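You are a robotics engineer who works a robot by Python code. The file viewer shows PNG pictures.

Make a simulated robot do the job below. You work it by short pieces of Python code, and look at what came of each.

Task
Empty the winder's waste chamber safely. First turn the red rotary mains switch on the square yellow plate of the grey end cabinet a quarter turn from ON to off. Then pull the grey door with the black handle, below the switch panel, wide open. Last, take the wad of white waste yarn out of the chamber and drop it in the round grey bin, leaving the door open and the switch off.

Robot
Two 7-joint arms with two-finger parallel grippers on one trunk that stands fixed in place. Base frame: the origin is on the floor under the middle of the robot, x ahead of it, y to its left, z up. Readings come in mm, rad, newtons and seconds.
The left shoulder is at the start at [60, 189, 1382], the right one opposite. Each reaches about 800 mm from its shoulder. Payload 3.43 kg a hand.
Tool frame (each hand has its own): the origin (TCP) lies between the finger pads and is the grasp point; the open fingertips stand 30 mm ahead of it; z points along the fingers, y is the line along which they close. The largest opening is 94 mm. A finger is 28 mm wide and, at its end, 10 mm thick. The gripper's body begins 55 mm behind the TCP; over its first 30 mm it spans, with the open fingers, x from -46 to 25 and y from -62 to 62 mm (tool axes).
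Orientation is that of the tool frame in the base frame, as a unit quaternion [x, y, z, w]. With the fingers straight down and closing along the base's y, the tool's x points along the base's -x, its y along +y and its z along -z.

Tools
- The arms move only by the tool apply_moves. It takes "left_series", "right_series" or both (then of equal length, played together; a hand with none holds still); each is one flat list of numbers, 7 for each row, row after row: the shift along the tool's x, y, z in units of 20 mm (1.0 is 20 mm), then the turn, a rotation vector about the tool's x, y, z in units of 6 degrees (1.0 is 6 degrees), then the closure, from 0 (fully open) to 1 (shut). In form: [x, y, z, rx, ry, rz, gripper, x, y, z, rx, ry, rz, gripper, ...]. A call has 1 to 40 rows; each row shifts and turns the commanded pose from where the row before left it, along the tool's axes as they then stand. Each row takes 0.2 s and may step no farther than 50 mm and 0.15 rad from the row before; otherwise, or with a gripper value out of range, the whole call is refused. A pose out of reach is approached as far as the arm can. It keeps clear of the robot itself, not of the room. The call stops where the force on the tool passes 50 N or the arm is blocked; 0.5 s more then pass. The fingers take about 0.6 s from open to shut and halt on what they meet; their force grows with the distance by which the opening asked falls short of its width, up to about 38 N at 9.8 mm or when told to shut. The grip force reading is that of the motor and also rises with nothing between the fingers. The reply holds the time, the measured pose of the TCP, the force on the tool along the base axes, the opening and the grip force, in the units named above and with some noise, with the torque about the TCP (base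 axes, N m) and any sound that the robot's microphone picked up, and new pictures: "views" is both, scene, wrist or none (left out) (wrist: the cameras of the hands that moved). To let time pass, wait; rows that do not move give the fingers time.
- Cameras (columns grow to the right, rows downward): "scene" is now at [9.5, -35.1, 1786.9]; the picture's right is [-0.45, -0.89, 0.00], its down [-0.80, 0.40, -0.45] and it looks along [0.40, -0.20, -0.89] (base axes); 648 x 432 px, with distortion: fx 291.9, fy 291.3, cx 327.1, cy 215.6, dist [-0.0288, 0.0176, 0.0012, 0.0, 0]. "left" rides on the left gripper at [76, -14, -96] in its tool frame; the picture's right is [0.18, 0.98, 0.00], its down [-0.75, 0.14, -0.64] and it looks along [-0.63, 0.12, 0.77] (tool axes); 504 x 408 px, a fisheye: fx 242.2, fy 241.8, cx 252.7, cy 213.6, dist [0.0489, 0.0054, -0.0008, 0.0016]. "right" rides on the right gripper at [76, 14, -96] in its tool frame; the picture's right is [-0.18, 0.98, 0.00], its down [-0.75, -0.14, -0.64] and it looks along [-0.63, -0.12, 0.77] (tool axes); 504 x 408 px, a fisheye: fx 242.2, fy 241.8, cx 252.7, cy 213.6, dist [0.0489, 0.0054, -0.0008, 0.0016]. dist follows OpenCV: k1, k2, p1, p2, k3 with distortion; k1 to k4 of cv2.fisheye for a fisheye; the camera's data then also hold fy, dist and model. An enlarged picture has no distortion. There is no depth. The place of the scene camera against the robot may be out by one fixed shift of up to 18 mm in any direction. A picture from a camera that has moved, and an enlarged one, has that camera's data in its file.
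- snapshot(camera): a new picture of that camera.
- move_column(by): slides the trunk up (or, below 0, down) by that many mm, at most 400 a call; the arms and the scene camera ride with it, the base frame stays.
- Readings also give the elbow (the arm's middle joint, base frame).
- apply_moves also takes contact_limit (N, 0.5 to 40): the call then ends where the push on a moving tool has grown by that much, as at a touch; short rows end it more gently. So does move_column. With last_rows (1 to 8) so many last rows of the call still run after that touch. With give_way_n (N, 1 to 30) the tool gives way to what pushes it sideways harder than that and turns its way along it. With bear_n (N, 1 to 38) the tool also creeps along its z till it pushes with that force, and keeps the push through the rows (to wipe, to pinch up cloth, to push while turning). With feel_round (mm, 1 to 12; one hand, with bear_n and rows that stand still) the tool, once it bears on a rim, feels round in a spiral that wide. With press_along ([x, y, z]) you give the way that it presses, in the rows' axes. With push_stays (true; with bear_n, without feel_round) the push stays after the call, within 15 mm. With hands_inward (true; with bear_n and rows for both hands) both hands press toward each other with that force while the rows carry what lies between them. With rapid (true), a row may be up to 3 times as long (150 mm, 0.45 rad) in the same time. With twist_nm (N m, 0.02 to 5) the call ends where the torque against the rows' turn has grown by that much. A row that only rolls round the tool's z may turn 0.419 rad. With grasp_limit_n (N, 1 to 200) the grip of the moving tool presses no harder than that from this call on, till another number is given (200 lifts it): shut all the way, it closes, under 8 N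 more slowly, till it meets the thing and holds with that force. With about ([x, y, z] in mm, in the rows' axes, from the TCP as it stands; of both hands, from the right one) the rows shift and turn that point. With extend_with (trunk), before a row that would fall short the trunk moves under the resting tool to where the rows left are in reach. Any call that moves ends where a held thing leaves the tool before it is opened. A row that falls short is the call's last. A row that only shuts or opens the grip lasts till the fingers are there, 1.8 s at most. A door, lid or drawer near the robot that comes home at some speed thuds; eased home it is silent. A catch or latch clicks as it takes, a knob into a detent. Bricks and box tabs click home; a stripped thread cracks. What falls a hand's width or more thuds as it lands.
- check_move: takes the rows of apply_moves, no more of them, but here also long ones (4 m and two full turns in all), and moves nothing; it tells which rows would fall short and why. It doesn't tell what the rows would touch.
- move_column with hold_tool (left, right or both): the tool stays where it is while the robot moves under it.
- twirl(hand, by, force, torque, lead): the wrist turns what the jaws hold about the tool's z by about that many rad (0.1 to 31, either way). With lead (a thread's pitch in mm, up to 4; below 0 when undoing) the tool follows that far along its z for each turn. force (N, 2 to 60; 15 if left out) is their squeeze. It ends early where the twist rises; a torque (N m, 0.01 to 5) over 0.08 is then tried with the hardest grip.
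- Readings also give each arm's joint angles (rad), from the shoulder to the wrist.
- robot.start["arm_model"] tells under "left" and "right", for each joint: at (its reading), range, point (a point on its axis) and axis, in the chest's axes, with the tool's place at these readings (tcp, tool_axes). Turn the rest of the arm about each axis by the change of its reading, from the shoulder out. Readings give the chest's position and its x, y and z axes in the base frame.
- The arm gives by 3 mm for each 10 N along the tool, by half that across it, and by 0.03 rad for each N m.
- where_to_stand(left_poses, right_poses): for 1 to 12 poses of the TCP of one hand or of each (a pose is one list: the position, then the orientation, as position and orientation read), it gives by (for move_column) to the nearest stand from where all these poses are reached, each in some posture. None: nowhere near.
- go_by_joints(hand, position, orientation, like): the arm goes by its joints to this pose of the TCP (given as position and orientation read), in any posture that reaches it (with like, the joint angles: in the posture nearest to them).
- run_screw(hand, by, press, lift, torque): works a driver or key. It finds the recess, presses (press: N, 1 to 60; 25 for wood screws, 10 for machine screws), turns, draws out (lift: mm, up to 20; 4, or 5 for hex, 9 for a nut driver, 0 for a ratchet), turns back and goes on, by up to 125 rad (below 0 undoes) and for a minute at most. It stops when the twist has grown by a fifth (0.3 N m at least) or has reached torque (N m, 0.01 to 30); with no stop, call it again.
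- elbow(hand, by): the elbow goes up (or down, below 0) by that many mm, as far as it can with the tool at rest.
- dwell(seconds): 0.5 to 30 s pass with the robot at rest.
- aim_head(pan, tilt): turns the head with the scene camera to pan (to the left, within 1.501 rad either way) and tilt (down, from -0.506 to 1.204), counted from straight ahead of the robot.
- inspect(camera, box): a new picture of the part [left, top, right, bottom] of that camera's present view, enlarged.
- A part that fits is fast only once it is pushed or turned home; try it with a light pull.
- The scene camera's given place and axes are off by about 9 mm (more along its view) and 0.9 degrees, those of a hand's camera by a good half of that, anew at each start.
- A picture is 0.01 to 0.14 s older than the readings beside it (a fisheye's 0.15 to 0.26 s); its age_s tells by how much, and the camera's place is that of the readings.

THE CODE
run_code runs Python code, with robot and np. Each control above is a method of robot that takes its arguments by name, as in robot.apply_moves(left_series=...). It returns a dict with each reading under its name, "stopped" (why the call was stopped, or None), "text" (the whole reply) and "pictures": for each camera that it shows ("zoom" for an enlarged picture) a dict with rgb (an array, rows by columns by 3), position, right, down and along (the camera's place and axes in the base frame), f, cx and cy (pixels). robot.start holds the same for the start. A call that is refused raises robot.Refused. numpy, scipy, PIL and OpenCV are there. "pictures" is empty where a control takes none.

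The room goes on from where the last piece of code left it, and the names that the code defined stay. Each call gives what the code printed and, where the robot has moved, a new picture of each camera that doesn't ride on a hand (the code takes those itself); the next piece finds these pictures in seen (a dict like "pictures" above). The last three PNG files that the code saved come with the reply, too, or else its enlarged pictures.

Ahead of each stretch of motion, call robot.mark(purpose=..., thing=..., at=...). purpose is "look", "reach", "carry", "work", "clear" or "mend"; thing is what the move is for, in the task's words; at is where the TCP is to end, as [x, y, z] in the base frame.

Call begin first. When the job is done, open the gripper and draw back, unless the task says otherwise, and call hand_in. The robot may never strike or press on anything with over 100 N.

Request:
begin()

```text
The code runs in /workdir/runs/start0.
t: 0.0
left_position: [339.6, 88.5, 1360.8]
left_orientation: [0.0, 1.0, -0.001, 0.0]
left_ft_force: [0.5, -0.9, -0.4]
left_moment: [-0.01, 0.01, 0.03]
left_gripper_width: 94.1
left_grip_force: 0.0
left_joint angles: [-0.346, 0.103, -0.065, 2.168, 0.0, 0.935, 0.346]
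left_elbow: [113.1, 170.0, 1696.3]
right_position: [343.4, -229.2, 1359.2]
right_orientation: [0.0, 1.0, 0.0, 0.0]
right_ft_force: [-0.8, -0.6, -0.6]
right_moment: [-0.01, 0.02, -0.02]
right_gripper_width: 94.2
right_grip_force: 0.0
right_joint angles: [0.141, 0.031, 0.017, 2.157, 0.0, 0.935, -0.143]
right_elbow: [105.2, -195.8, 1699.7]
trunk travel left (down, up): [-954.0, 36.0]
chest position: [1.7, -0.6, 1380.5]
chest axes: [[1.0, 0.0002, -0.0008], [-0.0002, 1.0, 0.0003], [0.0008, -0.0003, 1.0]]
head pan, tilt: [-0.469, 1.107]
at 0 s; pictures: scene
```

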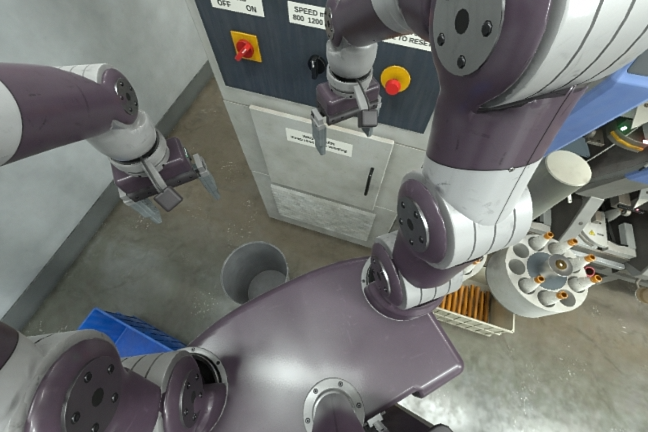

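```python
import pprint
for k,v in robot.start.items():
    if k not in ('pictures',): print(k, v)
from PIL import Image
def save(p,name,scale=1):
    im=Image.fromarray(p['rgb'])
    if scale!=1: im=im.resize((int(im.width*scale),int(im.height*scale)),Image.LANCZOS)
    im.save(name)
P0=robot.start['pictures']['scene']
print({k:v for k,v in P0.items() if k!='rgb'})
save(P0,'s0.png',2)
l=robot.snapshot(camera='left'); r=robot.snapshot(camera='right')
print(l['text'])
save(l['pictures']['left'],'l0.png',2); save(r['pictures']['right'],'r0.png',2)
L0=l['pictures']['left'];R0=r['pictures']['right']
print({k:v for k,v in L0.items() if k!='rgb'})
```

```text
stopped None
text t: 0.0
left_position: [339.6, 88.5, 1360.8]
left_orientation: [0.0, 1.0, -0.001, 0.0]
left_ft_force: [0.5, -0.9, -0.4]
left_moment: [-0.01, 0.01, 0.03]
left_gripper_width: 94.1
left_grip_force: 0.0
left_joint angles: [-0.346, 0.103, -0.065, 2.168, 0.0, 0.935, 0.346]
left_elbow: [113.1, 170.0, 1696.3]
right_position: [343.4, -229.2, 1359.2]
right_orientation: [0.0, 1.0, 0.0, 0.0]
right_ft_force: [-0.8, -0.6, -0.6]
right_moment: [-0.01, 0.02, -0.02]
right_gripper_width: 94.2
right_grip_force: 0.0
right_joint angles: [0.141, 0.031, 0.017, 2.157, 0.0, 0.935, -0.143]
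right_elbow: [105.2, -195.8, 1699.7]
trunk travel left (down, up): [-954.0, 36.0]
chest position: [1.7, -0.6, 1380.5]
chest axes: [[1.0, 0.0002, -0.0008], [-0.0002, 1.0, 0.0003], [0.0008, -0.0003, 1.0]]
head pan, tilt: [-0.469, 1.107]
t 0.0
left_position [339.6, 88.5, 1360.8]
left_orientation [0.0, 1.0, -0.001, 0.0]
left_ft_force [0.5, -0.9, -0.4]
left_moment [-0.01, 0.01, 0.03]
left_gripper_width 94.1
left_grip_force 0.0
left_joint angles [-0.346, 0.103, -0.065, 2.168, 0.0, 0.935, 0.346]
left_elbow [113.1, 170.0, 1696.3]
right_position [343.4, -229.2, 1359.2]
right_orientation [0.0, 1.0, 0.0, 0.0]
right_ft_force [-0.8, -0.6, -0.6]
right_moment [-0.01, 0.02, -0.02]
right_gripper_width 94.2
right_grip_force 0.0
right_joint angles [0.141, 0.031, 0.017, 2.157, 0.0, 0.935, -0.143]
right_elbow [105.2, -195.8, 1699.7]
trunk travel left (down, up) [-954.0, 36.0]
chest position [1.7, -0.6, 1380.5]
chest axes [[1.0, 0.0002, -0.0008], [-0.0002, 1.0, 0.0003], [0.0008, -0.0003, 1.0]]
head pan, tilt [-0.469, 1.107]
arm_model {'left': {'at': [-0.3461, 0.10315, -0.06458, 2.16735, 0.00017, 0.93567, 0.3461], 'range': [[-2.25147, 2.25147], [-0.31416, 2.70526], [-0.45379, 1.65806], [0.03491, 2.56563], [-2.86234, 2.86234], [-2.00713, 0.95993], [-3.00197, 3.00197]], 'point': [[59.0, 189.3, -99.6], [58.9, 189.3, 0.4], [74.2, 183.8, 158.3], [112.4, 170.0, 315.7], [197.3, 139.4, 292.3], [336.7, 89.1, 183.3], [336.8, 89.1, 113.3]], 'axis': [[-0.0008, 0.0003, 1.0], [0.3392, 0.9407, 0.0], [0.3392, 0.9407, 0.0], [0.3392, 0.9407, 0.0], [-0.7577, 0.2733, 0.5926], [0.3391, 0.9407, -0.0002], [-0.0008, 0.0005, 1.0]], 'slides': [False, False, False, False, False, False, False], 'tcp': [336.9, 89.0, -21.7], 'tool_axes': [[-1.0, 0.0, -0.0008], [0.0, 1.0, -0.0005], [0.0008, -0.0005, -1.0]]}, 'right': {'at':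 [0.14207, 0.03229, 0.01833, 2.15635, -0.00017, 0.93462, -0.14224], 'range': [[-2.25147, 2.25147], [-0.31416, 2.70526], [-0.45379, 1.65806], [0.03491, 2.56563], [-2.86234, 2.86234], [-2.00713, 0.95993], [-3.00197, 3.00197]], 'point': [[59.0, -188.4, -99.5], [58.9, -188.4, 0.5], [63.9, -189.0, 159.2], [106.0, -195.0, 316.0], [195.3, -207.8, 292.6], [341.9, -228.8, 183.4], [341.9, -228.9, 113.4]], 'axis': [[0.0008, -0.0003, -1.0], [0.1417, 0.9899, -0.0002], [0.1417, 0.9899, -0.0002], [0.1417, 0.9899, -0.0002], [0.7968, -0.1142, -0.5934], [0.1416, 0.9899, -0.0003], [0.0007, -0.0004, -1.0]], 'slides': [False, False, False, False, False, False, False], 'tcp': [342.0, -228.9, -21.6], 'tool_axes': [[-1.0, -0.0002, -0.0007], [-0.0002, 1.0, -0.0004], [0.0007, -0.0004, -1.0]]}}
{'position': array([   9.5,  -35.1, 1786.9]), 'right': array([-4.522e-01, -8.919e-01,  1.000e-04]), 'down': array([-0.798 ,  0.4045, -0.4467]), 'along': array([ 0.3984, -0.202 , -0.8947]), 'f': 291.9, 'cx': 327.1, 'cy': 215.6, 'fy': 291.3, 'dist': array([-0.0288,  0.0176,  0.0012,  0.    ,  0.    ]), 'model': 'radial', 'age_s': 0.126}
taken
{'position': array([ 262.4,   73.5, 1454.5]), 'right': array([-0.1844,  0.9829,  0.0011]), 'down': array([0.7538, 0.1407, 0.6419]), 'along': array([ 0.6307,  0.1193, -0.7668]), 'f': 242.2, 'cx': 252.7, 'cy': 213.6, 'fy': 241.8, 'dist': array([ 0.0489,  0.0054, -0.0008,  0.0016]), 'model': 'fisheye', 'age_s': 0.212}
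at 0 s; pictures: s0.png, l0.png, r0.png
```

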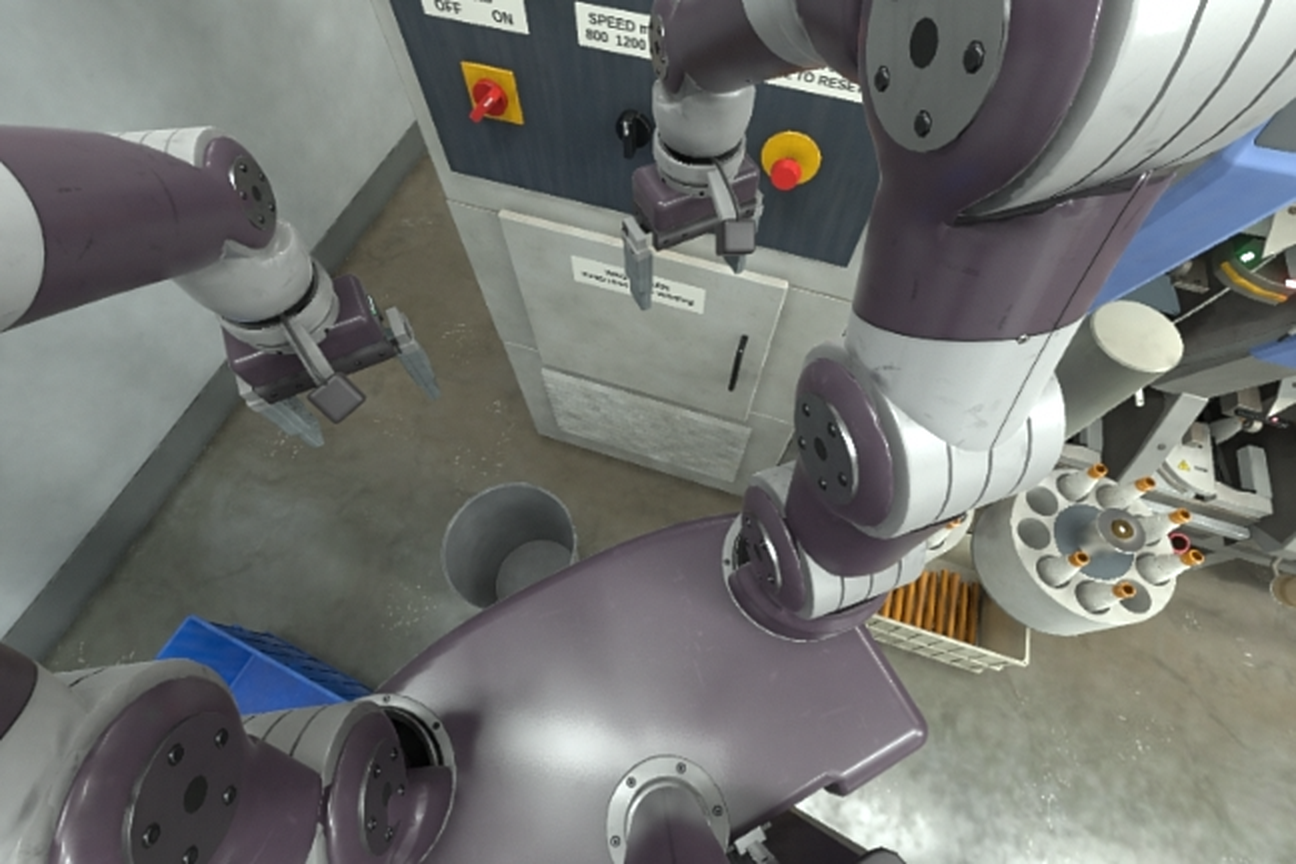

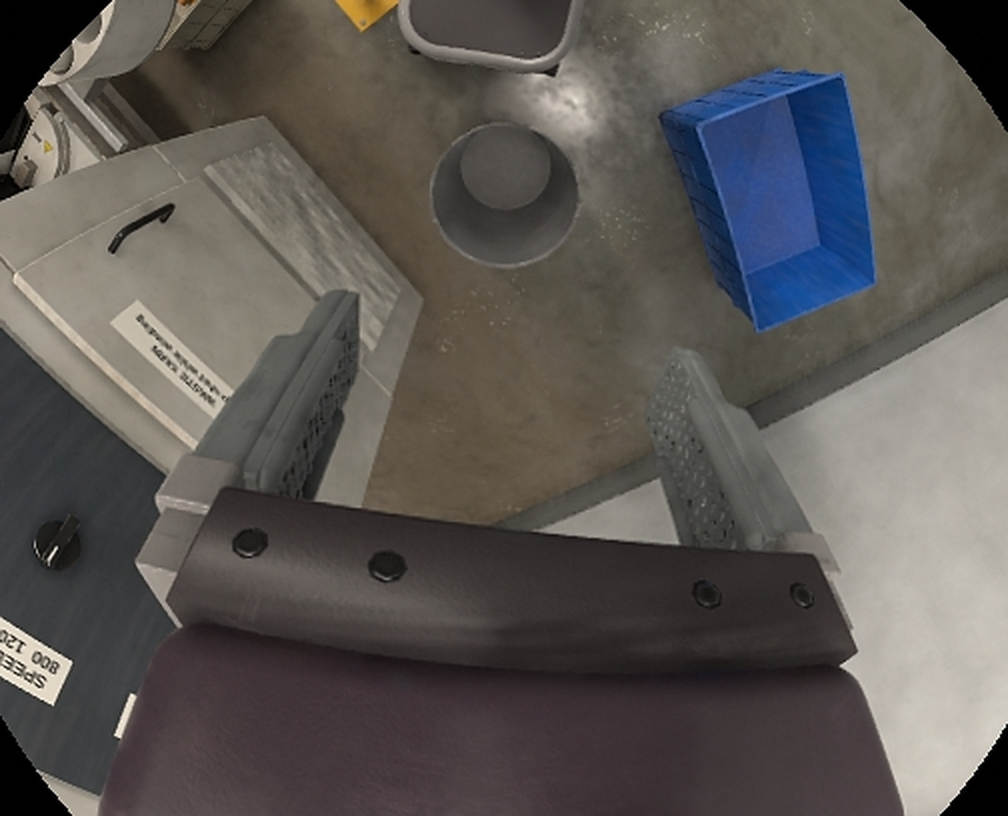

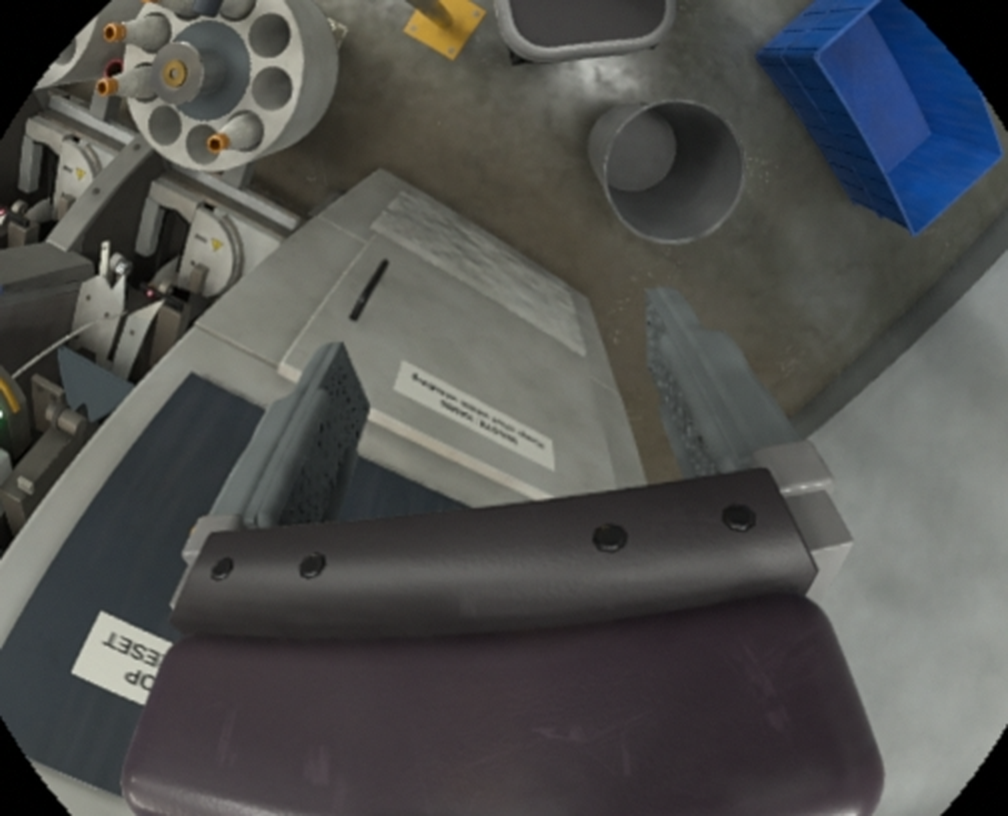

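```python
import cv2
from scipy.spatial.transform import Rotation as Rot
def ray(p,u,v):
    m=p.get('model')
    K=np.array([[p['f'],0,p['cx']],[0,p.get('fy',p['f']),p['cy']],[0,0,1.]])
    pt=np.array([[[u,v]]],float)
    if m=='fisheye': x,y=cv2.fisheye.undistortPoints(pt,K,np.array(p['dist'],float))[0,0]
    elif m=='radial': x,y=cv2.undistortPoints(pt,K,np.array(p['dist'],float))[0,0]
    else: x,y=(u-p['cx'])/K[0,0],(v-p['cy'])/K[1,1]
    d=x*np.array(p['right'])+y*np.array(p['down'])+np.array(p['along'])
    return np.array(p['position'],float),d/np.linalg.norm(d)
def proj(p,X):
    X=np.atleast_2d(np.array(X,float))-p['position']
    c=np.stack([X@p['right'],X@p['down'],X@p['along']],1)
    K=np.array([[p['f'],0,p['cx']],[0,p.get('fy',p['f']),p['cy']],[0,0,1.]])
    m=p.get('model')
    if m=='fisheye': return cv2.fisheye.projectPoints(c[None],np.zeros(3),np.zeros(3),K,np.array(p['dist'],float))[0][0]
    return cv2.projectPoints(c,np.zeros(3),np.zeros(3),K,np.array(p['dist'],float) if m=='radial' else np.zeros(5))[0][:,0]
def tri(*rs):
    A=np.zeros((3,3));b=np.zeros(3)
    for o,d in rs:
        M=np.eye(3)-np.outer(d,d);A+=M;b+=M@o
    X=np.linalg.solve(A,b)
    return X,[float(np.linalg.norm(np.cross(X-o,d))) for o,d in rs]
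def hit(r,p0,n):
    o,d=r;return o+d*((np.array(p0)-o)@n)/(d@n)
np.set_printoptions(precision=3,suppress=True)
def zoom(cam,box,name):
    z=robot.inspect(camera=cam,box=box)['pictures']['zoom'];save(z,name);print(name,z['rgb'].shape,{k:v for k,v in z.items() if k!='rgb'});return z
Z1=zoom('scene',[200,0,290,75],'z1.png')
Z2=zoom('scene',[220,85,420,255],'z2.png')
Z3=zoom('left',[0,40,220,260],'z3.png')
```

```text
z1.png (436, 648, 3) {'position': array([   9.5,  -35.1, 1786.9]), 'right': array([-0.452, -0.892,  0.   ]), 'down': array([-0.798,  0.405, -0.447]), 'along': array([ 0.398, -0.202, -0.895]), 'f': 1648.4, 'cx': 793.2, 'cy': 1238.4, 'age_s': 0.126}
z2.png (436, 648, 3) {'position': array([   9.5,  -35.1, 1786.9]), 'right': array([-0.452, -0.892,  0.   ]), 'down': array([-0.798,  0.405, -0.447]), 'along': array([ 0.398, -0.202, -0.895]), 'f': 741.6, 'cx': 342.2, 'cy': 335.6, 'age_s': 0.126}
z3.png (504, 504, 3) {'position': array([ 262.4,   73.5, 1454.5]), 'right': array([-0.184,  0.983,  0.001]), 'down': array([0.754, 0.141, 0.642]), 'along': array([ 0.631,  0.119, -0.767]), 'f': 207.5, 'cx': 444.7, 'cy': 444.7, 'age_s': 0.212}
at 0 s; pictures: z1.png, z2.png, z3.png
```

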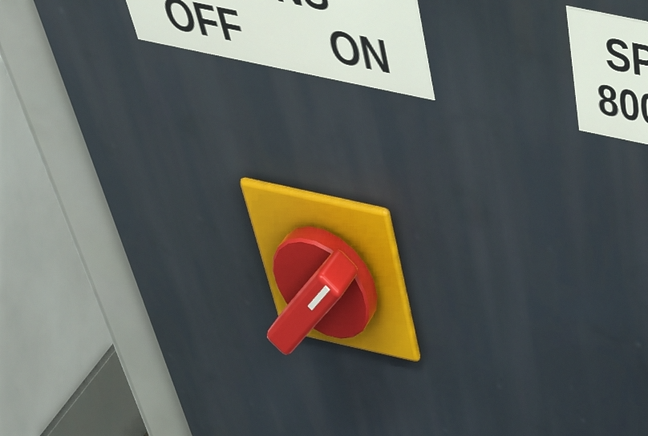

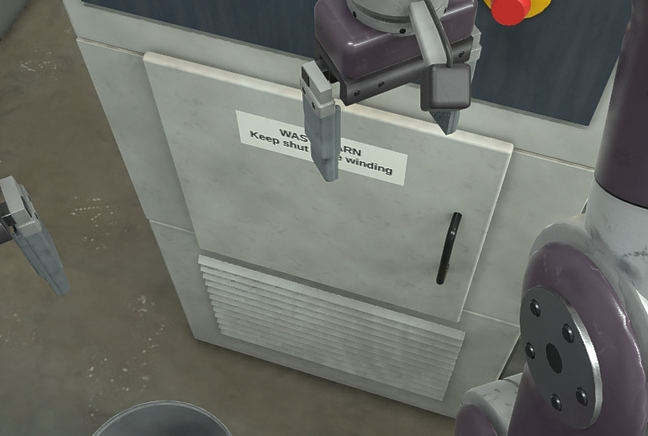

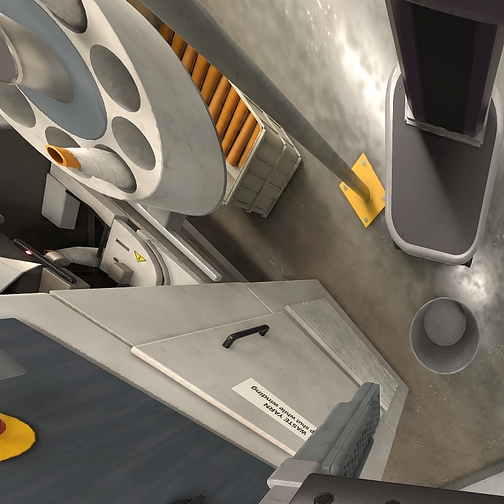

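```python
Z4=zoom('left',[0,70,130,200],'z4.png')
Z5=zoom('right',[130,100,290,260],'z5.png')
Z6=zoom('scene',[335,130,405,215],'z6.png')
```

```text
z4.png (504, 504, 3) {'position': array([ 262.4,   73.5, 1454.5]), 'right': array([-0.184,  0.983,  0.001]), 'down': array([0.754, 0.141, 0.642]), 'along': array([ 0.631,  0.119, -0.767]), 'f': 404.4, 'cx': 725.1, 'cy': 470.6, 'age_s': 0.212}
z5.png (504, 504, 3) {'position': array([ 265.9, -216.3, 1454.9]), 'right': array([0.185, 0.983, 0.001]), 'down': array([ 0.754, -0.143,  0.642]), 'along': array([ 0.631, -0.118, -0.767]), 'f': 668.8, 'cx': 392.7, 'cy': 363.8, 'age_s': 0.243}
z6.png (436, 648, 3) {'position': array([   9.5,  -35.1, 1786.9]), 'right': array([-0.452, -0.892,  0.   ]), 'down': array([-0.798,  0.405, -0.447]), 'along': array([ 0.398, -0.202, -0.895]), 'f': 1486.1, 'cx': 104.7, 'cy': 439.1, 'age_s': 0.126}
at 0 s; pictures: z4.png, z5.png, z6.png
```

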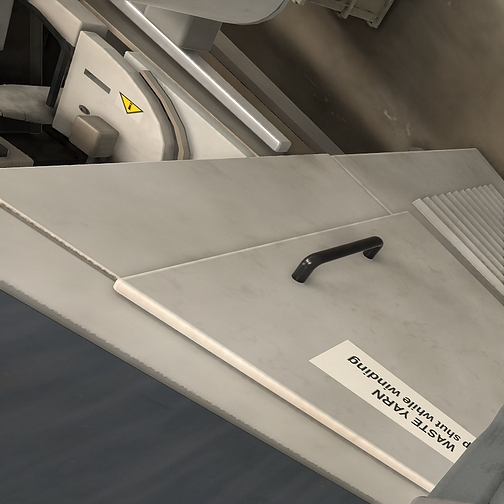

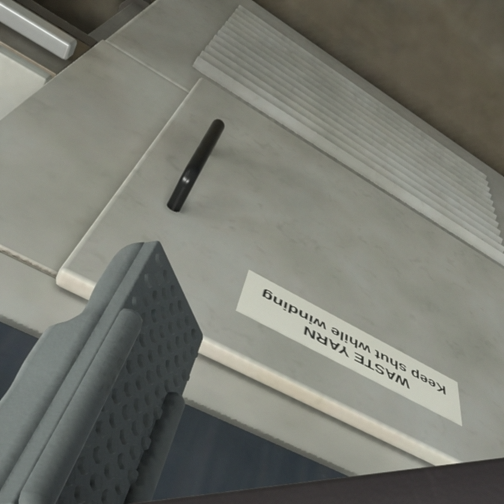

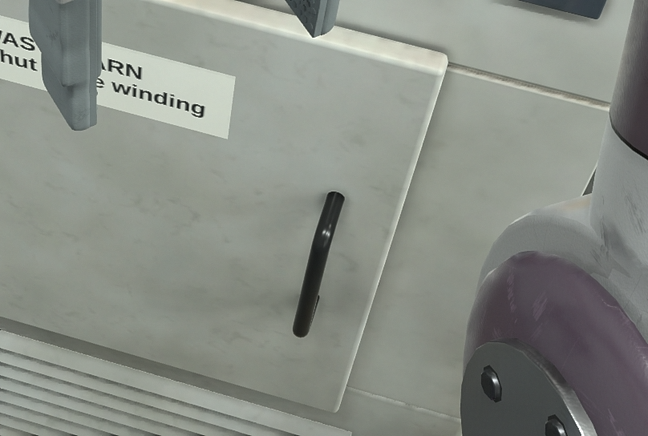

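```python
h=lambda p,U,V: ray(p,(U+.5)/2-.5,(V+.5)/2-.5)
F={
'labTR':[ray(Z6,236,76),ray(Z4,309,361),ray(Z5,236,311)],
'labBR':[ray(Z6,228,139),ray(Z4,348,340),ray(Z5,249,269)],
'labTL':[ray(Z2,236,110),ray(Z5,462,426)],
'labBL':[ray(Z2,241,142),ray(Z5,458,381)],
'doorTR':[ray(Z6,446,68),ray(Z4,120,281),ray(Z5,58,274)],
'doorBR':[ray(Z6,338,412),ray(Z4,408,211),ray(Z5,201,78)],
'hTopFoot':[ray(Z6,336,196),ray(Z4,299,277),ray(Z5,174,207)],
'hTopBend':[ray(Z6,324,236),ray(Z4,311,261),ray(Z5,187,179)],
'hBotBend':[ray(Z6,301,330),ray(Z4,378,241),ray(Z5,218,125)],
'cabBL':[ray(Z2,195,338),h(L0,422,298),h(R0,587,296)],
'cabBR':[h(L0,265,116),h(R0,381,169)],
'knob':[h(P0,633,131),h(L0,57,545)],
'binTop':[h(P0,510,547),h(L0,505,195),h(R0,673,171)],
'binBot':[h(L0,506,168),h(R0,634,150)],
}
T={}
for k,v in F.items():
    T[k],e=tri(*v);print(k,T[k],np.round(e,1))
    if len(v)==3: print('     LR',tri(v[1],v[2])[0],' SL',tri(v[0],v[1])[0],' SR',tri(v[0],v[2])[0])
```

```text
labTR [ 598.832 -433.961  943.262] [8.3 2.1 6.4]
     LR [ 591.864 -424.253  950.319]  SL [ 611.133 -449.321  927.297]  SR [ 470.688 -349.219 1134.822]
labBR [ 597.801 -432.606  872.313] [8.7 2.3 6.5]
     LR [ 591.803 -423.854  878.637]  SL [ 611.768 -449.198  852.313]  SR [ 509.686 -374.802 1019.193]
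labTL [ 731.367 -236.495 1004.155] [4.8 4.8]
labBL [ 724.415 -234.366  947.247] [4.9 4.9]
doorTR [ 505.86  -544.21   990.209] [7.2 2.9 5.3]
     LR [ 499.468 -532.723  997.337]  SL [ 510.163 -552.976  984.836]  SR [ 505.221 -542.128  994.283]
doorBR [ 501.905 -533.136  497.66 ] [9.9 5.  5.3]
     LR [ 499.184 -526.741  500.053]  SL [ 510.928 -549.535  471.211]  SR [ 480.777 -509.205  570.387]
hTopFoot [ 533.066 -496.11   836.641] [9.6 4.3 5.9]
     LR [ 527.777 -487.275  841.863]  SL [ 541.953 -510.434  821.104]  SR [ 490.703 -455.345  927.063]
hTopBend [ 507.514 -471.452  834.323] [8.1 4.  4.7]
     LR [ 503.845 -465.12   837.375]  SL [ 514.407 -482.862  821.186]  SR [ 477.948 -442.982  903.251]
hBotBend [ 505.323 -466.788  700.056] [9.  3.9 5.2]
     LR [ 502.367 -460.817  702.315]  SL [ 514.799 -481.402  678.772]  SR [ 477.576 -441.159  775.388]
cabBL [957.593 -76.622  18.502] [10.2  6.2  6.5]
     LR [968.7   -74.134 -14.907]  SL [973.13  -77.892  -4.806]  SR [919.53  -82.21   96.008]
cabBR [ 433.102 -628.471  -49.224] [1.9 1.9]
knob [ 702.477 -351.414 1234.434] [0.1 0.1]
binTop [500.745 109.943 394.446] [8.5 7.9 4.7]
     LR [505.434 118.405 355.539]  SL [490.291 108.42  437.385]  SR [494.585 100.739 422.887]
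binBot [512.521 122.083 -38.72 ] [2.5 2.5]
at 0 s; pictures: none, as the robot has not moved
```

```python
Z7=zoom('scene',[110,130,235,230],'z7.png')
Z8=zoom('scene',[295,85,395,165],'z8.png')
Z9=zoom('scene',[210,190,330,310],'z9.png')
```

```text
z7.png (436, 648, 3) {'position': array([   9.5,  -35.1, 1786.9]), 'right': array([-0.452, -0.892,  0.   ]), 'down': array([-0.798,  0.405, -0.447]), 'along': array([ 0.398, -0.202, -0.895]), 'f': 1254.5, 'cx': 994.5, 'cy': 374.2, 'age_s': 0.126}
z8.png (436, 648, 3) {'position': array([   9.5,  -35.1, 1786.9]), 'right': array([-0.452, -0.892,  0.   ]), 'down': array([-0.798,  0.405, -0.447]), 'along': array([ 0.398, -0.202, -0.895]), 'f': 1570.1, 'cx': 226.7, 'cy': 709.4, 'age_s': 0.126}
z9.png (436, 648, 3) {'position': array([   9.5,  -35.1, 1786.9]), 'right': array([-0.452, -0.892,  0.   ]), 'down': array([-0.798,  0.405, -0.447]), 'along': array([ 0.398, -0.202, -0.895]), 'f': 1053.8, 'cx': 531.4, 'cy': 93.1, 'age_s': 0.126}
at 0 s; pictures: z7.png, z8.png, z9.png
```

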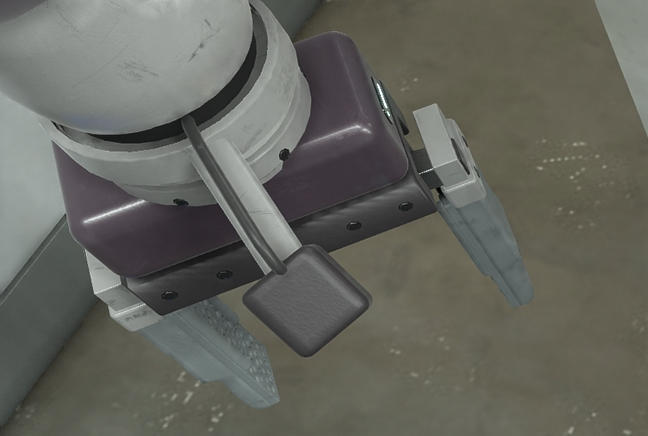

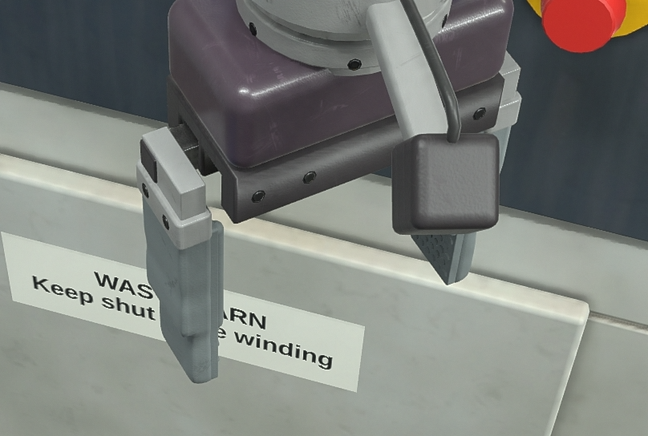

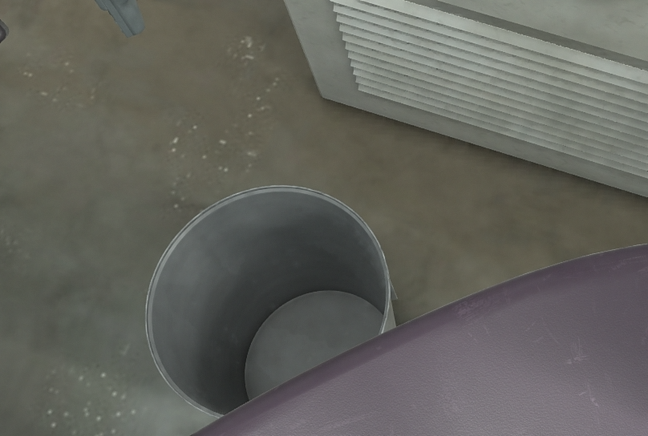

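```python
Z10=zoom('left',[150,40,370,260],'z10.png')
Z11=zoom('right',[150,40,380,270],'z11.png')
Z12=zoom('left',[0,200,110,330],'z12.png')
```

```text
z10.png (504, 504, 3) {'position': array([ 262.4,   73.5, 1454.5]), 'right': array([-0.184,  0.983,  0.001]), 'down': array([0.754, 0.141, 0.642]), 'along': array([ 0.631,  0.119, -0.767]), 'f': 439.1, 'cx': 232.5, 'cy': 407.3, 'age_s': 0.212}
z11.png (504, 504, 3) {'position': array([ 265.9, -216.3, 1454.9]), 'right': array([0.185, 0.983, 0.001]), 'down': array([ 0.754, -0.143,  0.642]), 'along': array([ 0.631, -0.118, -0.767]), 'f': 416.2, 'cx': 220.4, 'cy': 391.8, 'age_s': 0.243}
z12.png (504, 504, 3) {'position': array([ 262.4,   73.5, 1454.5]), 'right': array([-0.184,  0.983,  0.001]), 'down': array([0.754, 0.141, 0.642]), 'along': array([ 0.631,  0.119, -0.767]), 'f': 486.2, 'cx': 822.1, 'cy': 82.1, 'age_s': 0.212}
at 0 s; pictures: z10.png, z11.png, z12.png
```

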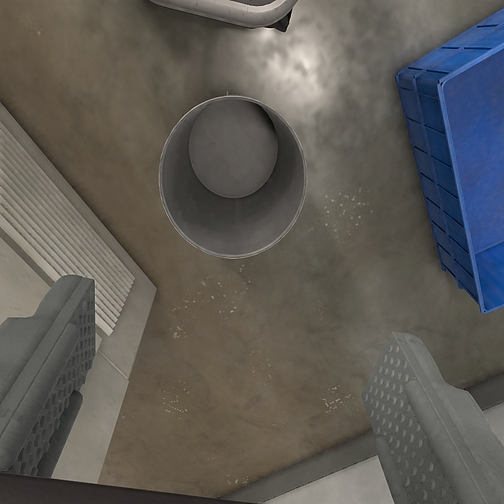

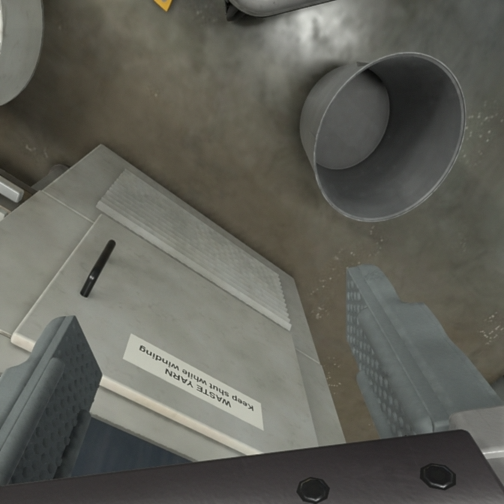

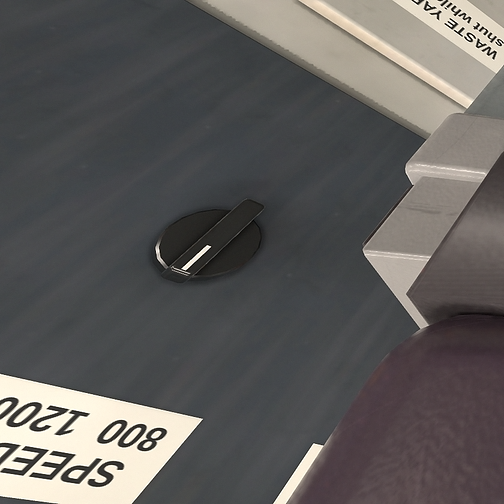

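```python
from scipy.optimize import least_squares
S=robot.start
def TP(s,hand): return np.array(s[hand+'_position'],float),Rot.from_quat(s[hand+'_orientation']).as_matrix()
def corr(p,e,Rt=np.eye(3)):
    q=dict(p);R=Rot.from_rotvec(Rt@e[3:]).as_matrix()
    q['position']=p['position']+Rt@e[:3]
    for k in('right','down','along'):q[k]=R@p[k]
    return q
u2=lambda U,V:((U+.5)/2-.5,(V+.5)/2-.5)
obs=[]
def ob(n,c,p,uv,s=1.5): obs.append((n,c,p,np.array(uv,float),s))
for n,a,b,c in [('labTR',(236,76),(309,361),(236,311)),('labBR',(228,139),(348,340),(249,269)),('doorTR',(446,68),(120,281),(58,274)),('doorBR',(338,412),(408,211),(201,78)),('hTopFoot',(336,196),(299,277),(174,207)),('hTopBend',(324,236),(311,261),(187,179)),('hBotBend',(301,330),(378,241),(218,125))]:
    s=1 if n.startswith('lab') else 3
    ob(n,0,Z6,a,s);ob(n,1,Z4,b,s);ob(n,2,Z5,c,s)
ob('labTL',0,Z2,(236,110),1);ob('labTL',2,Z5,(462,426),1);ob('labBL',0,Z2,(241,142),1);ob('labBL',2,Z5,(458,381),1)
ob('doorTL',0,Z2,(144,58),2)
ob('cabBL',0,Z9,(322,97),2);ob('cabBL',1,Z10,(156,288));ob('cabBL',2,Z11,(294,279))
ob('cabBR',1,Z4,(476,149));ob('cabBR',2,Z11,(101,143))
ob('spBL',0,Z1,(579,130));ob('spBL',1,Z12,(202,419),1)
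ob('mnBR',0,Z1,(435,100));ob('mnBR',1,Z12,(314,444),1)
ob('seamL',0,Z2,(146,218));ob('seamL',1,Z10,(129,381));ob('seamL',2,Z11,(319,360))
for n,a,b in [('a+',(170,296),(802,595)),('b+',(225,274),(707,594)),('b-',(353,227),(387,566)),('a-',(405,207),(250,543))]:
    ob('L'+n,0,Z7,a,2);ob('L'+n,1,L0,u2(*b),1.5)
for n,a,b in [('a+',(258,196),(739,518)),('b+',(309,177),(610,538)),('b-',None,(312,566)),('a-',(479,113),(221,569))]:
    if a: ob('R'+n,0,Z8,a,2)
    ob('R'+n,2,R0,u2(*b),1.5)
ob('Lt+',0,Z7,(279,403),3);ob('Lt-',0,Z7,(515,308),3);ob('Lt+',1,Z10,(392,332),2);ob('Lt-',1,Z10,(94,277),2)
ob('Rt+',0,Z8,(217,377),3);ob('Rt-',0,Z8,(449,286),3);ob('Rt+',2,Z11,(347,268),2);ob('Rt-',2,Z11,(75,316),2)
pl,Rl=TP(S,'left');pr,Rr=TP(S,'right')
names=dict(th=np.radians(45),dd=725,dc=742,lsR=120,lsL=360,lzT=950,lzB=880,dsR=-25,dsL=450,dzT=997,dzB=500,hs=28,hzT=840,hzT2=837,hzB=700,hd=685,csL=630,csR=-130,sps=300,spz=1350,mns=350,smz=520,xs=25,zs=-60,a=50,b=28,yo=0,tw=8)
keys=list(names);x0=np.r_[np.zeros(18),list(names.values())]
def model(x):
    v=dict(zip(keys,x[18:]));th=v['th'];e=np.array([np.cos(th),np.sin(th),0]);m=np.array([np.sin(th),-np.cos(th),0])
    W=lambda s,d,z:e*s+m*d+np.array([0,0,z]);g=v.get
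    M={'labTR':W(g('lsR'),g('dd'),g('lzT')),'labBR':W(g('lsR'),g('dd'),g('lzB')),'labTL':W(g('lsL'),g('dd'),g('lzT')),'labBL':W(g('lsL'),g('dd'),g('lzB')),
     'doorTR':W(g('dsR'),g('dd'),g('dzT')),'doorBR':W(g('dsR'),g('dd'),g('dzB')),'doorTL':W(g('dsL'),g('dd'),g('dzT')),
     'hTopFoot':W(g('hs'),g('dd'),g('hzT')),'hTopBend':W(g('hs'),g('hd'),g('hzT2')),'hBotBend':W(g('hs'),g('hd'),g('hzB')),
     'cabBL':W(g('csL'),g('dc'),0),'cabBR':W(g('csR'),g('dc'),0),'spBL':W(g('sps'),g('dc')-3,g('spz')),'mnBR':W(g('mns'),g('dc')-3,g('spz')),'seamL':W(g('csL'),g('dc'),g('smz'))}
    for H,p,R in(('L',pl,Rl),('R',pr,Rr)):
        for sg,c in((1,'+'),(-1,'-')):
            M[H+'a'+c]=p+R@[g('xs'),g('yo')+sg*g('a'),g('zs')];M[H+'b'+c]=p+R@[g('xs'),g('yo')+sg*g('b'),g('zs')];M[H+'t'+c]=p+R@[g('tw'),sg*47.1,30]
    return M,v
RT=[np.eye(3),Rl,Rr]
def res(x):
    M,v=model(x);r=[]
    for n,c,p,uv,s in obs: r+=list((proj(corr(p,x[6*c:6*c+6],RT[c]),M[n])[0]-uv)/s)
    r+=list(x[0:3]/10)+list(x[3:6]/.011)+list(x[6:9]/3.5)+list(x[9:12]/.007)+list(x[12:15]/3.5)+list(x[15:18]/.007)+[v['yo']/1]
    return np.array(r)
sol=least_squares(res,x0,x_scale='jac',diff_step=None);M,V=model(sol.x)
cov=np.linalg.inv(sol.jac.T@sol.jac);sd=np.sqrt(np.diag(cov))
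print(sol.cost,sol.x[:18].reshape(3,6))
for k,s in zip(keys,sd[18:]):print(k,round(V[k],3),round(s,3))
print(np.degrees(V['th']))
for (n,c,p,uv,s),r_ in zip(obs,sol.fun[:2*len(obs)].reshape(-1,2)):
    if abs(r_).max()>1.5:print(n,c,r_)
```

```text
22.763901577148616 [[-3.216 12.889 -4.436  0.001  0.003  0.001]
 [-0.758 -1.907 -1.005  0.     0.006  0.001]
 [ 0.364  4.003 -4.597 -0.002  0.005  0.003]]
th 0.782 0.004
dd 708.206 3.444
dc 726.619 3.02
lsR 120.106 3.59
lsL 382.323 4.472
lzT 958.148 3.025
lzB 886.979 3.365
dsR -16.459 3.767
dsL 513.38 5.534
dzT 1015.923 3.14
dzB 526.191 6.775
hs 31.706 3.749
hzT 852.347 4.337
hzT2 854.558 7.102
hzB 715.588 8.671
hd 669.768 5.368
csL 638.135 5.95
csR -132.122 6.053
sps 323.683 3.471
spz 1341.426 1.068
mns 394.459 3.685
smz 543.002 4.657
xs 25.672 2.441
zs -62.016 0.775
a 39.248 0.284
b 21.5 0.227
yo -0.646 0.339
tw 16.082 2.463
44.79130237461342
doorTR 1 [-1.619 -0.104]
seamL 2 [1.558 2.3  ]
Lt- 0 [-1.638 -0.118]
at 0 s; pictures: none, as the robot has not moved
```

```python
E=[sol.x[0:6],sol.x[6:12],sol.x[12:18]]
th=V['th'];e_=np.array([np.cos(th),np.sin(th),0]);m_=np.array([np.sin(th),-np.cos(th),0]);z_=np.array([0,0,1.])
W=lambda s,d,z:e_*s+m_*d+z_*z
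C=lambda X:np.array([X@e_,X@m_,X[2]])
z1=corr(Z1,E[0])
for d in (723,720,717):
    print(d,[C(hit(ray(z1,*uv),W(0,d,0),m_)) for uv in [(241,181),(387,211),(420,361)]])
for d in (712,708,704):
    print('disc',d,[C(hit(ray(z1,*uv),W(0,d,0),m_)) for uv in [(273,262),(368,312),(296,237),(342,339)]])
for d in (695,690,685,680,675):
    q=np.array([C(hit(ray(z1,*uv),W(0,d,0),m_)) for uv in [(320,275),(341,293),(287,354),(267,337)]])
    print('bar',d,q.round(1).tolist(),q.mean(0))
z10=corr(Z10,E[1],Rl);z11=corr(Z11,E[2],Rr);z9=corr(Z9,E[0])
rim=[(z10,[(159,182),(307,182),(234,259),(234,95)]),(z11,[(314,160),(466,118),(416,52),(366,220)]),(z9,[(146,315),(280,185),(391,295),(215,417),(180,232)])]
def rf(x): return [np.linalg.norm(hit(ray(p,*uv),[0,0,x[2]],z_)[:2]-x[:2])-x[3] for p,l in rim for uv in l]
b=least_squares(rf,[500,110,380,140]);print('bin',b.x,b.fun,C(b.x[:3]))
BIN=b.x
p0=corr(P0,E[0])
print('estop',C(hit(h(p0,791,158),W(0,720,0),m_)),'knob',C(hit(h(p0,633,128),W(0,718,0),m_)))
l0=corr(L0,E[1],Rl);r0=corr(R0,E[2],Rr)
print('mag',tri(h(p0,1121,529),h(r0,175,73)))
print('wall',[hit(h(p0,*uv),[0,0,0],z_) for uv in [(425,148),(30,650)]])
print('base',[hit(h(l0,*uv),[0,0,200],z_) for uv in [(410,45),(560,65)]])
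```

```text
723 [array([ 510.685,  723.   , 1283.609]), array([ 431.472,  723.   , 1284.234]), array([ 431.492,  723.   , 1204.733])]
720 [array([ 508.457,  720.   , 1285.738]), array([ 429.583,  720.   , 1286.361]), array([ 429.603,  720.   , 1207.199])]
717 [array([ 506.229,  717.   , 1287.868]), array([ 427.693,  717.   , 1288.488]), array([ 427.713,  717.   , 1209.665])]
disc 712 [array([ 497.62 ,  712.   , 1251.918]), array([ 448.834,  712.   , 1235.593]), array([ 479.828,  712.   , 1268.338]), array([ 468.668,  712.   , 1216.354])]
disc 708 [array([ 494.678,  708.   , 1254.986]), array([ 446.174,  708.   , 1238.755]), array([ 476.989,  708.   , 1271.31 ]), array([ 465.894,  708.   , 1219.628])]
disc 704 [array([ 491.736,  704.   , 1258.053]), array([ 443.514,  704.   , 1241.917]), array([ 474.15 ,  704.   , 1274.283]), array([ 463.119,  704.   , 1222.901])]
bar 695 [[459.9, 695.0, 1263.5], [450.4, 695.0, 1256.2], [493.0, 695.0, 1213.9], [502.2, 695.0, 1221.4]] [ 476.367  695.    1238.745]
bar 690 [[456.4, 690.0, 1267.4], [447.0, 690.0, 1260.1], [489.2, 690.0, 1218.1], [498.4, 690.0, 1225.5]] [ 472.754  690.    1242.774]
bar 685 [[452.9, 685.0, 1271.2], [443.6, 685.0, 1264.0], [485.5, 685.0, 1222.3], [494.6, 685.0, 1229.7]] [ 469.142  685.    1246.802]
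bar 680 [[449.4, 680.0, 1275.1], [440.2, 680.0, 1267.9], [481.8, 680.0, 1226.5], [490.8, 680.0, 1233.8]] [ 465.529  680.    1250.831]
bar 675 [[445.9, 675.0, 1278.9], [436.7, 675.0, 1271.8], [478.0, 675.0, 1230.7], [487.0, 675.0, 1238.0]] [ 461.916  675.    1254.86 ]
bin [495.878 117.736 417.701 159.767] [-0.85   0.469  0.122  1.674 -0.042 -0.04  -1.835 -1.203  0.31   0.706
  0.758 -0.498  0.427] [434.862 265.804 417.701]
estop [  28.386  720.    1248.471] knob [ 253.038  718.    1242.723]
mag (array([  35.098, -607.001,  991.214]), [134.89922343686874, 134.8992234368687])
wall [array([2556.629, -139.676,    0.   ]), array([ 982.146, 1508.798,    0.   ])]
base [array([ 199.652, -161.741,  200.   ]), array([189.248, 187.798, 200.   ])]
at 0 s; pictures: none, as the robot has not moved
```

```python
z3=corr(Z3,E[1],Rl)
X,er=tri(ray(z3,57,157),h(r0,215,145));print('bobbin tip',X,er,C(X))
X2,er=tri(ray(z3,127,133),h(r0,271,88));print('hole',X2,er,C(X2))
X2,er=tri(ray(z3,116,78),h(r0,271,88));print('hole',X2,er,C(X2))
print('mag centre',hit(h(r0,175,73),X,z_), 'mag2',hit(h(p0,1121,529),X,z_))
print('post',tri(ray(z3,361,192),h(r0,446,22)))
AM=S['arm_model']
def fk(hand,q,cz=1380.5):
    a=AM[hand];R=np.eye(3);t=np.zeros(3);pts=[]
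    for i in range(7):
        p=np.array(a['point'][i]);pts.append(R@p+t)
        Ri=Rot.from_rotvec(np.array(a['axis'][i])*(q[i]-a['at'][i])).as_matrix()
        t=R@(p-Ri@p)+t;R=R@Ri
    o=np.array([1.7,-.6,cz])
    return R@np.array(a['tcp'])+t+o,R@np.array(a['tool_axes']).T,np.array(pts)+o
def ik(hand,p,R,cz,q0,w=0.3):
    a=AM[hand];lo,hi=np.array(a['range']).T
    q0=np.clip(q0,lo+1e-3,hi-1e-3)
    def f(q):
        P,Rq,_=fk(hand,q,cz);return np.r_[P-p,300*Rot.from_matrix(Rq@R.T).as_rotvec(),w*(q-q0)]
    s=least_squares(f,q0,bounds=(lo,hi));return s.x,np.linalg.norm(s.fun[:6])
def frame(z,y):
    z=z/np.linalg.norm(z);y=y-z*(y@z);y/=np.linalg.norm(y);return np.stack([np.cross(y,z),y,z],1)
pose=lambda p,R:list(map(float,p))+list(map(float,Rot.from_matrix(R).as_quat()))
SW=W(469.5,697,1246.5)
for al in (0,8,12,15,18,22,26,30):
    z=m_*np.cos(np.radians(al))+e_*np.sin(np.radians(al))
    R=frame(z,-e_)
    r=robot.where_to_stand(right_poses=[pose(SW-20*z,R)])
    print(al,np.linalg.norm((SW-225*z-[60.7,-189,0])[:2]),r['text'])
```

```text
bobbin tip [ 236.688 -531.407  932.72 ] [0.687862216331821, 0.6878622163318051] [-206.418  543.881  932.72 ]
hole [ 188.435 -477.108  860.296] [4.744699173848051, 4.744699173848014] [-202.407  471.35   860.296]
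hole [ 159.456 -476.761  845.061] [32.66340908548334, 32.66340908548345] [-222.728  450.688  845.061]
mag centre [ 141.603 -548.316  932.72 ] mag2 [ -83.399 -769.184  932.72 ]
post (array([  70.495, -322.709,   94.578]), [2.977492709543553, 2.9774927095435455])
0 632.6256880382352 by: None
8 606.1747282123997 by: None
12 594.1174095165703 by: None
15 585.6765214513089 by: None
18 577.8033960023116 by: None
22 568.2675269075817 by: None
26 559.9249886483052 by: -100.0
30 552.8712788910772 by: -100.0
at 0 s; pictures: scene
```

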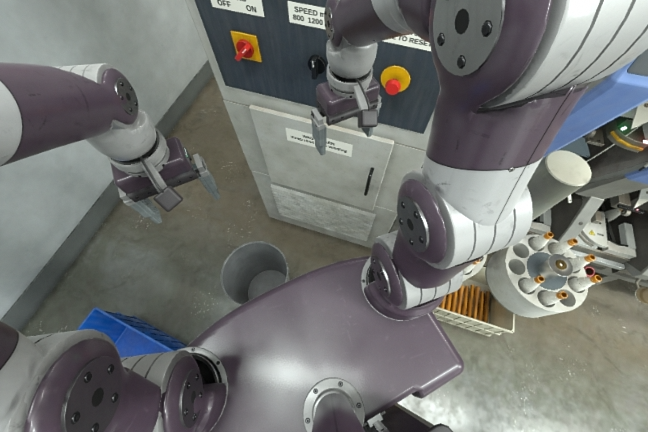

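```python
def row(p0,R0,p1,R1,g):
    return list(map(float,np.r_[R0.T@(p1-p0)/20,Rot.from_matrix(R0.T@R1).as_rotvec()/np.radians(6),g]))
def rows(p0,R0,path):
    o=[]
    for p,R,g in path:
        o+=row(p0,R0,p,R,g);p0,R0=p,R
    return o
for al in (0,12,18,22,26):
  for sg in (1,-1):
    z=m_*np.cos(np.radians(al))+e_*np.sin(np.radians(al))
    R=frame(z,sg*e_)
    r=robot.check_move(right_series=row(pr,Rr,SW-20*z,R,0))
    print(al,sg,R[:,0],r['text'])
print(r.keys())
```

```text
0 1 [ 0.  0. -1.] right hand would fall short: row 1 (row 1: joint 6 at its end (1 is at the shoulder); short by 61.0 mm and 0.227 rad; no clear posture reaches the last pose from here; with extend_with the robot looks for a place from which the rows are in reach)
0 -1 [-0.  0.  1.] right hand would fall short: row 1 (row 1: joint 6 at its end (1 is at the shoulder); short by 455.0 mm and 2.426 rad; no clear posture reaches the last pose from here; with extend_with the robot looks for a place from which the rows are in reach)
12 1 [ 0.  0. -1.] right hand would fall short: row 1 (row 1: the arm is stretched; short by 12.0 mm and 0.035 rad; the last pose is in reach with the trunk moved by -100.0 mm; with extend_with the robot looks for a place from which the rows are in reach)
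12 -1 [0. 0. 1.] right hand would fall short: row 1 (row 1: joint 6 at its end (1 is at the shoulder); short by 440.0 mm and 2.478 rad; the last pose is in reach with the trunk moved by -100.0 mm; with extend_with the robot looks for a place from which the rows are in reach)
18 1 [ 0.  0. -1.] every row is in reach
18 -1 [0. 0. 1.] right hand would fall short: row 1 (row 1: joint 6 at its end (1 is at the shoulder); short by 430.0 mm and 2.496 rad; another posture of the arm reaches the last pose; with extend_with the robot looks for a place from which the rows are in reach)
22 1 [ 0.  0. -1.] every row is in reach
22 -1 [0. 0. 1.] right hand would fall short: row 1 (row 1: joint 6 at its end (1 is at the shoulder); short by 421.0 mm and 2.496 rad; another posture of the arm reaches the last pose; with extend_with the robot looks for a place from which the rows are in reach)
26 1 [ 0.  0. -1.] every row is in reach
26 -1 [0. 0. 1.] right hand would fall short: row 1 (row 1: joint 6 at its end (1 is at the shoulder); short by 409.0 mm and 2.461 rad; another posture of the arm reaches the last pose; with extend_with the robot looks for a place from which the rows are in reach)
dict_keys(['stopped', 'text', 'right hand would fall short', 'pictures'])
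at 0 s; pictures: scene
```

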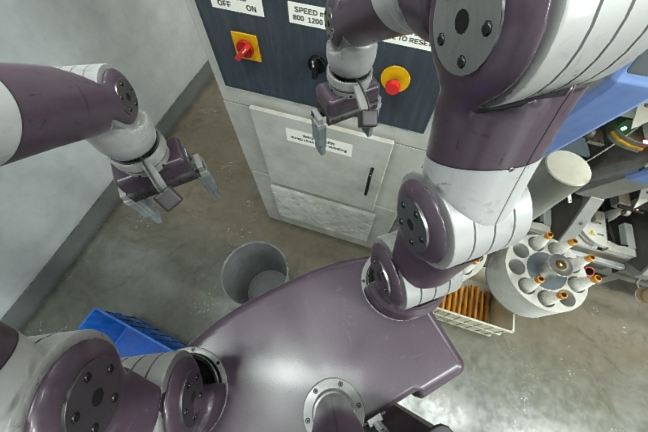

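```python
from scipy.spatial.transform import Slerp
def lean(al): return m_*np.cos(np.radians(al))+e_*np.sin(np.radians(al))
def swR(phi,al=16):
    # phi: pointer angle, clockwise from up as seen from the front
    z=lean(al);b=-(z_*np.cos(np.radians(phi))-e_*np.sin(np.radians(phi)))
    return frame(z,np.cross(z,b))
TIP=W(469.5,701,1246.5);zt=lean(16)
PRE=TIP-(30+55)*zt
robot.mark(purpose='reach',thing='red rotary mains switch',at=list(map(float,PRE)))
S=robot.move_column(by=-130);print(S['text'])
def ease(n):
    t=np.arange(1,n+1)/n;return 0.35*t+0.65*(1-np.cos(np.pi*t))/2
def bez(P,t):
    P=[np.array(p,float) for p in P]
    while len(P)>1:P=[a+(b-a)*t for a,b in zip(P,P[1:])]
    return P[0]
def slerp(R0,R1,t): return R0@Rot.from_rotvec(Rot.from_matrix(R0.T@R1).as_rotvec()*t).as_matrix()
def stats(r):
    a=np.array(r).reshape(-1,7);return len(a),(np.linalg.norm(a[:,:3],axis=1)*20).max(),(np.linalg.norm(a[:,3:6],axis=1)*np.radians(6)).max()
G=lambda w:float(1-w/94)
p,R=TP(S,'right')
path=[(bez([p,PRE-130*zt,PRE],t),slerp(R,swR(45),t),G(94+(36-94)*t)) for t in ease(20)]
rr=rows(p,R,path);print(stats(rr),robot.check_move(right_series=rr)['text'])
q=np.array(S['right_joint angles']);cz=S['chest position'][2]
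for P_,R_,g in path:
    q,er=ik('right',P_,R_,cz,q);print(P_.round(),q,round(er,1))
```

```text
t: 2.1
left_position: [339.7, 87.9, 1229.7]
left_orientation: [0.0, 1.0, -0.001, -0.001]
left_ft_force: [0.1, -0.4, 0.4]
left_moment: [0.0, 0.01, -0.03]
left_gripper_width: 94.1
left_grip_force: 0.1
left_joint angles: [-0.347, 0.106, -0.07, 2.168, 0.0, 0.937, 0.347]
left_elbow: [111.6, 170.0, 1568.4]
right_position: [344.6, -230.9, 1229.2]
right_orientation: [0.0, 1.0, 0.0, 0.0]
right_ft_force: [0.3, -0.2, -0.5]
right_moment: [0.02, -0.01, 0.01]
right_gripper_width: 94.2
right_grip_force: 0.1
right_joint angles: [0.141, 0.033, 0.019, 2.155, 0.0, 0.935, -0.143]
right_elbow: [107.5, -195.4, 1568.6]
trunk travel left (down, up): [-824.0, 166.0]
chest position: [0.4, -0.4, 1252.2]
chest axes: [[1.0, 0.0, -0.0006], [0.0, 1.0, 0.0003], [0.0006, -0.0003, 1.0]]
head pan, tilt: [-0.469, 1.107]
(20, np.float64(32.72207024745322), np.float64(0.13211248522429797)) every row is in reach
[ 357. -224. 1230.] [ 0.123  0.049  0.02   2.137  0.011  0.901 -0.108] 0.0
[ 374. -214. 1231.] [ 0.091  0.066  0.02   2.115  0.022  0.859 -0.055] 0.0
[ 395. -203. 1232.] [0.054 0.088 0.02  2.087 0.028 0.802 0.015] 0.0
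[ 419. -190. 1233.] [0.013 0.115 0.022 2.056 0.025 0.73  0.101] 0.0
[ 446. -177. 1235.] [-0.03   0.148  0.026  2.021  0.004  0.645  0.21 ] 0.0
[ 475. -163. 1236.] [-0.074  0.185  0.032  1.982 -0.048  0.548  0.35 ] 0.0
[ 505. -150. 1238.] [-0.117  0.226  0.044  1.938 -0.154  0.446  0.543] 0.0
[ 535. -139. 1240.] [-0.158  0.263  0.078  1.878 -0.358  0.352  0.831] 0.0
[ 565. -128. 1241.] [-0.195  0.257  0.209  1.757 -0.696  0.295  1.248] 0.0
[ 594. -120. 1242.] [-0.228  0.198  0.462  1.541 -1.05   0.303  1.673] 0.0
[ 621. -114. 1243.] [-0.255  0.167  0.682  1.316 -1.314  0.353  1.998] 0.0
[ 646. -110. 1244.] [-0.277  0.186  0.827  1.122 -1.504  0.421  2.241] 0.0
[ 668. -108. 1245.] [-0.293  0.243  0.908  0.959 -1.641  0.499  2.424] 0.0
[ 688. -108. 1246.] [-0.304  0.325  0.942  0.822 -1.738  0.578  2.561] 0.0
[ 705. -110. 1246.] [-0.31   0.42   0.943  0.707 -1.805  0.654  2.662] 0.0
[ 720. -113. 1246.] [-0.313  0.519  0.921  0.609 -1.85   0.722  2.736] 0.0
[ 732. -116. 1246.] [-0.314  0.616  0.884  0.528 -1.88   0.78   2.788] 0.0
[ 741. -119. 1246.] [-0.313  0.705  0.841  0.461 -1.9    0.828  2.823] 0.0
[ 748. -123. 1246.] [-0.311  0.782  0.797  0.408 -1.912  0.864  2.846] 0.0
[ 753. -125. 1246.] [-0.309  0.842  0.758  0.371 -1.919  0.889  2.86 ] 0.0
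at 2 s; pictures: scene
```

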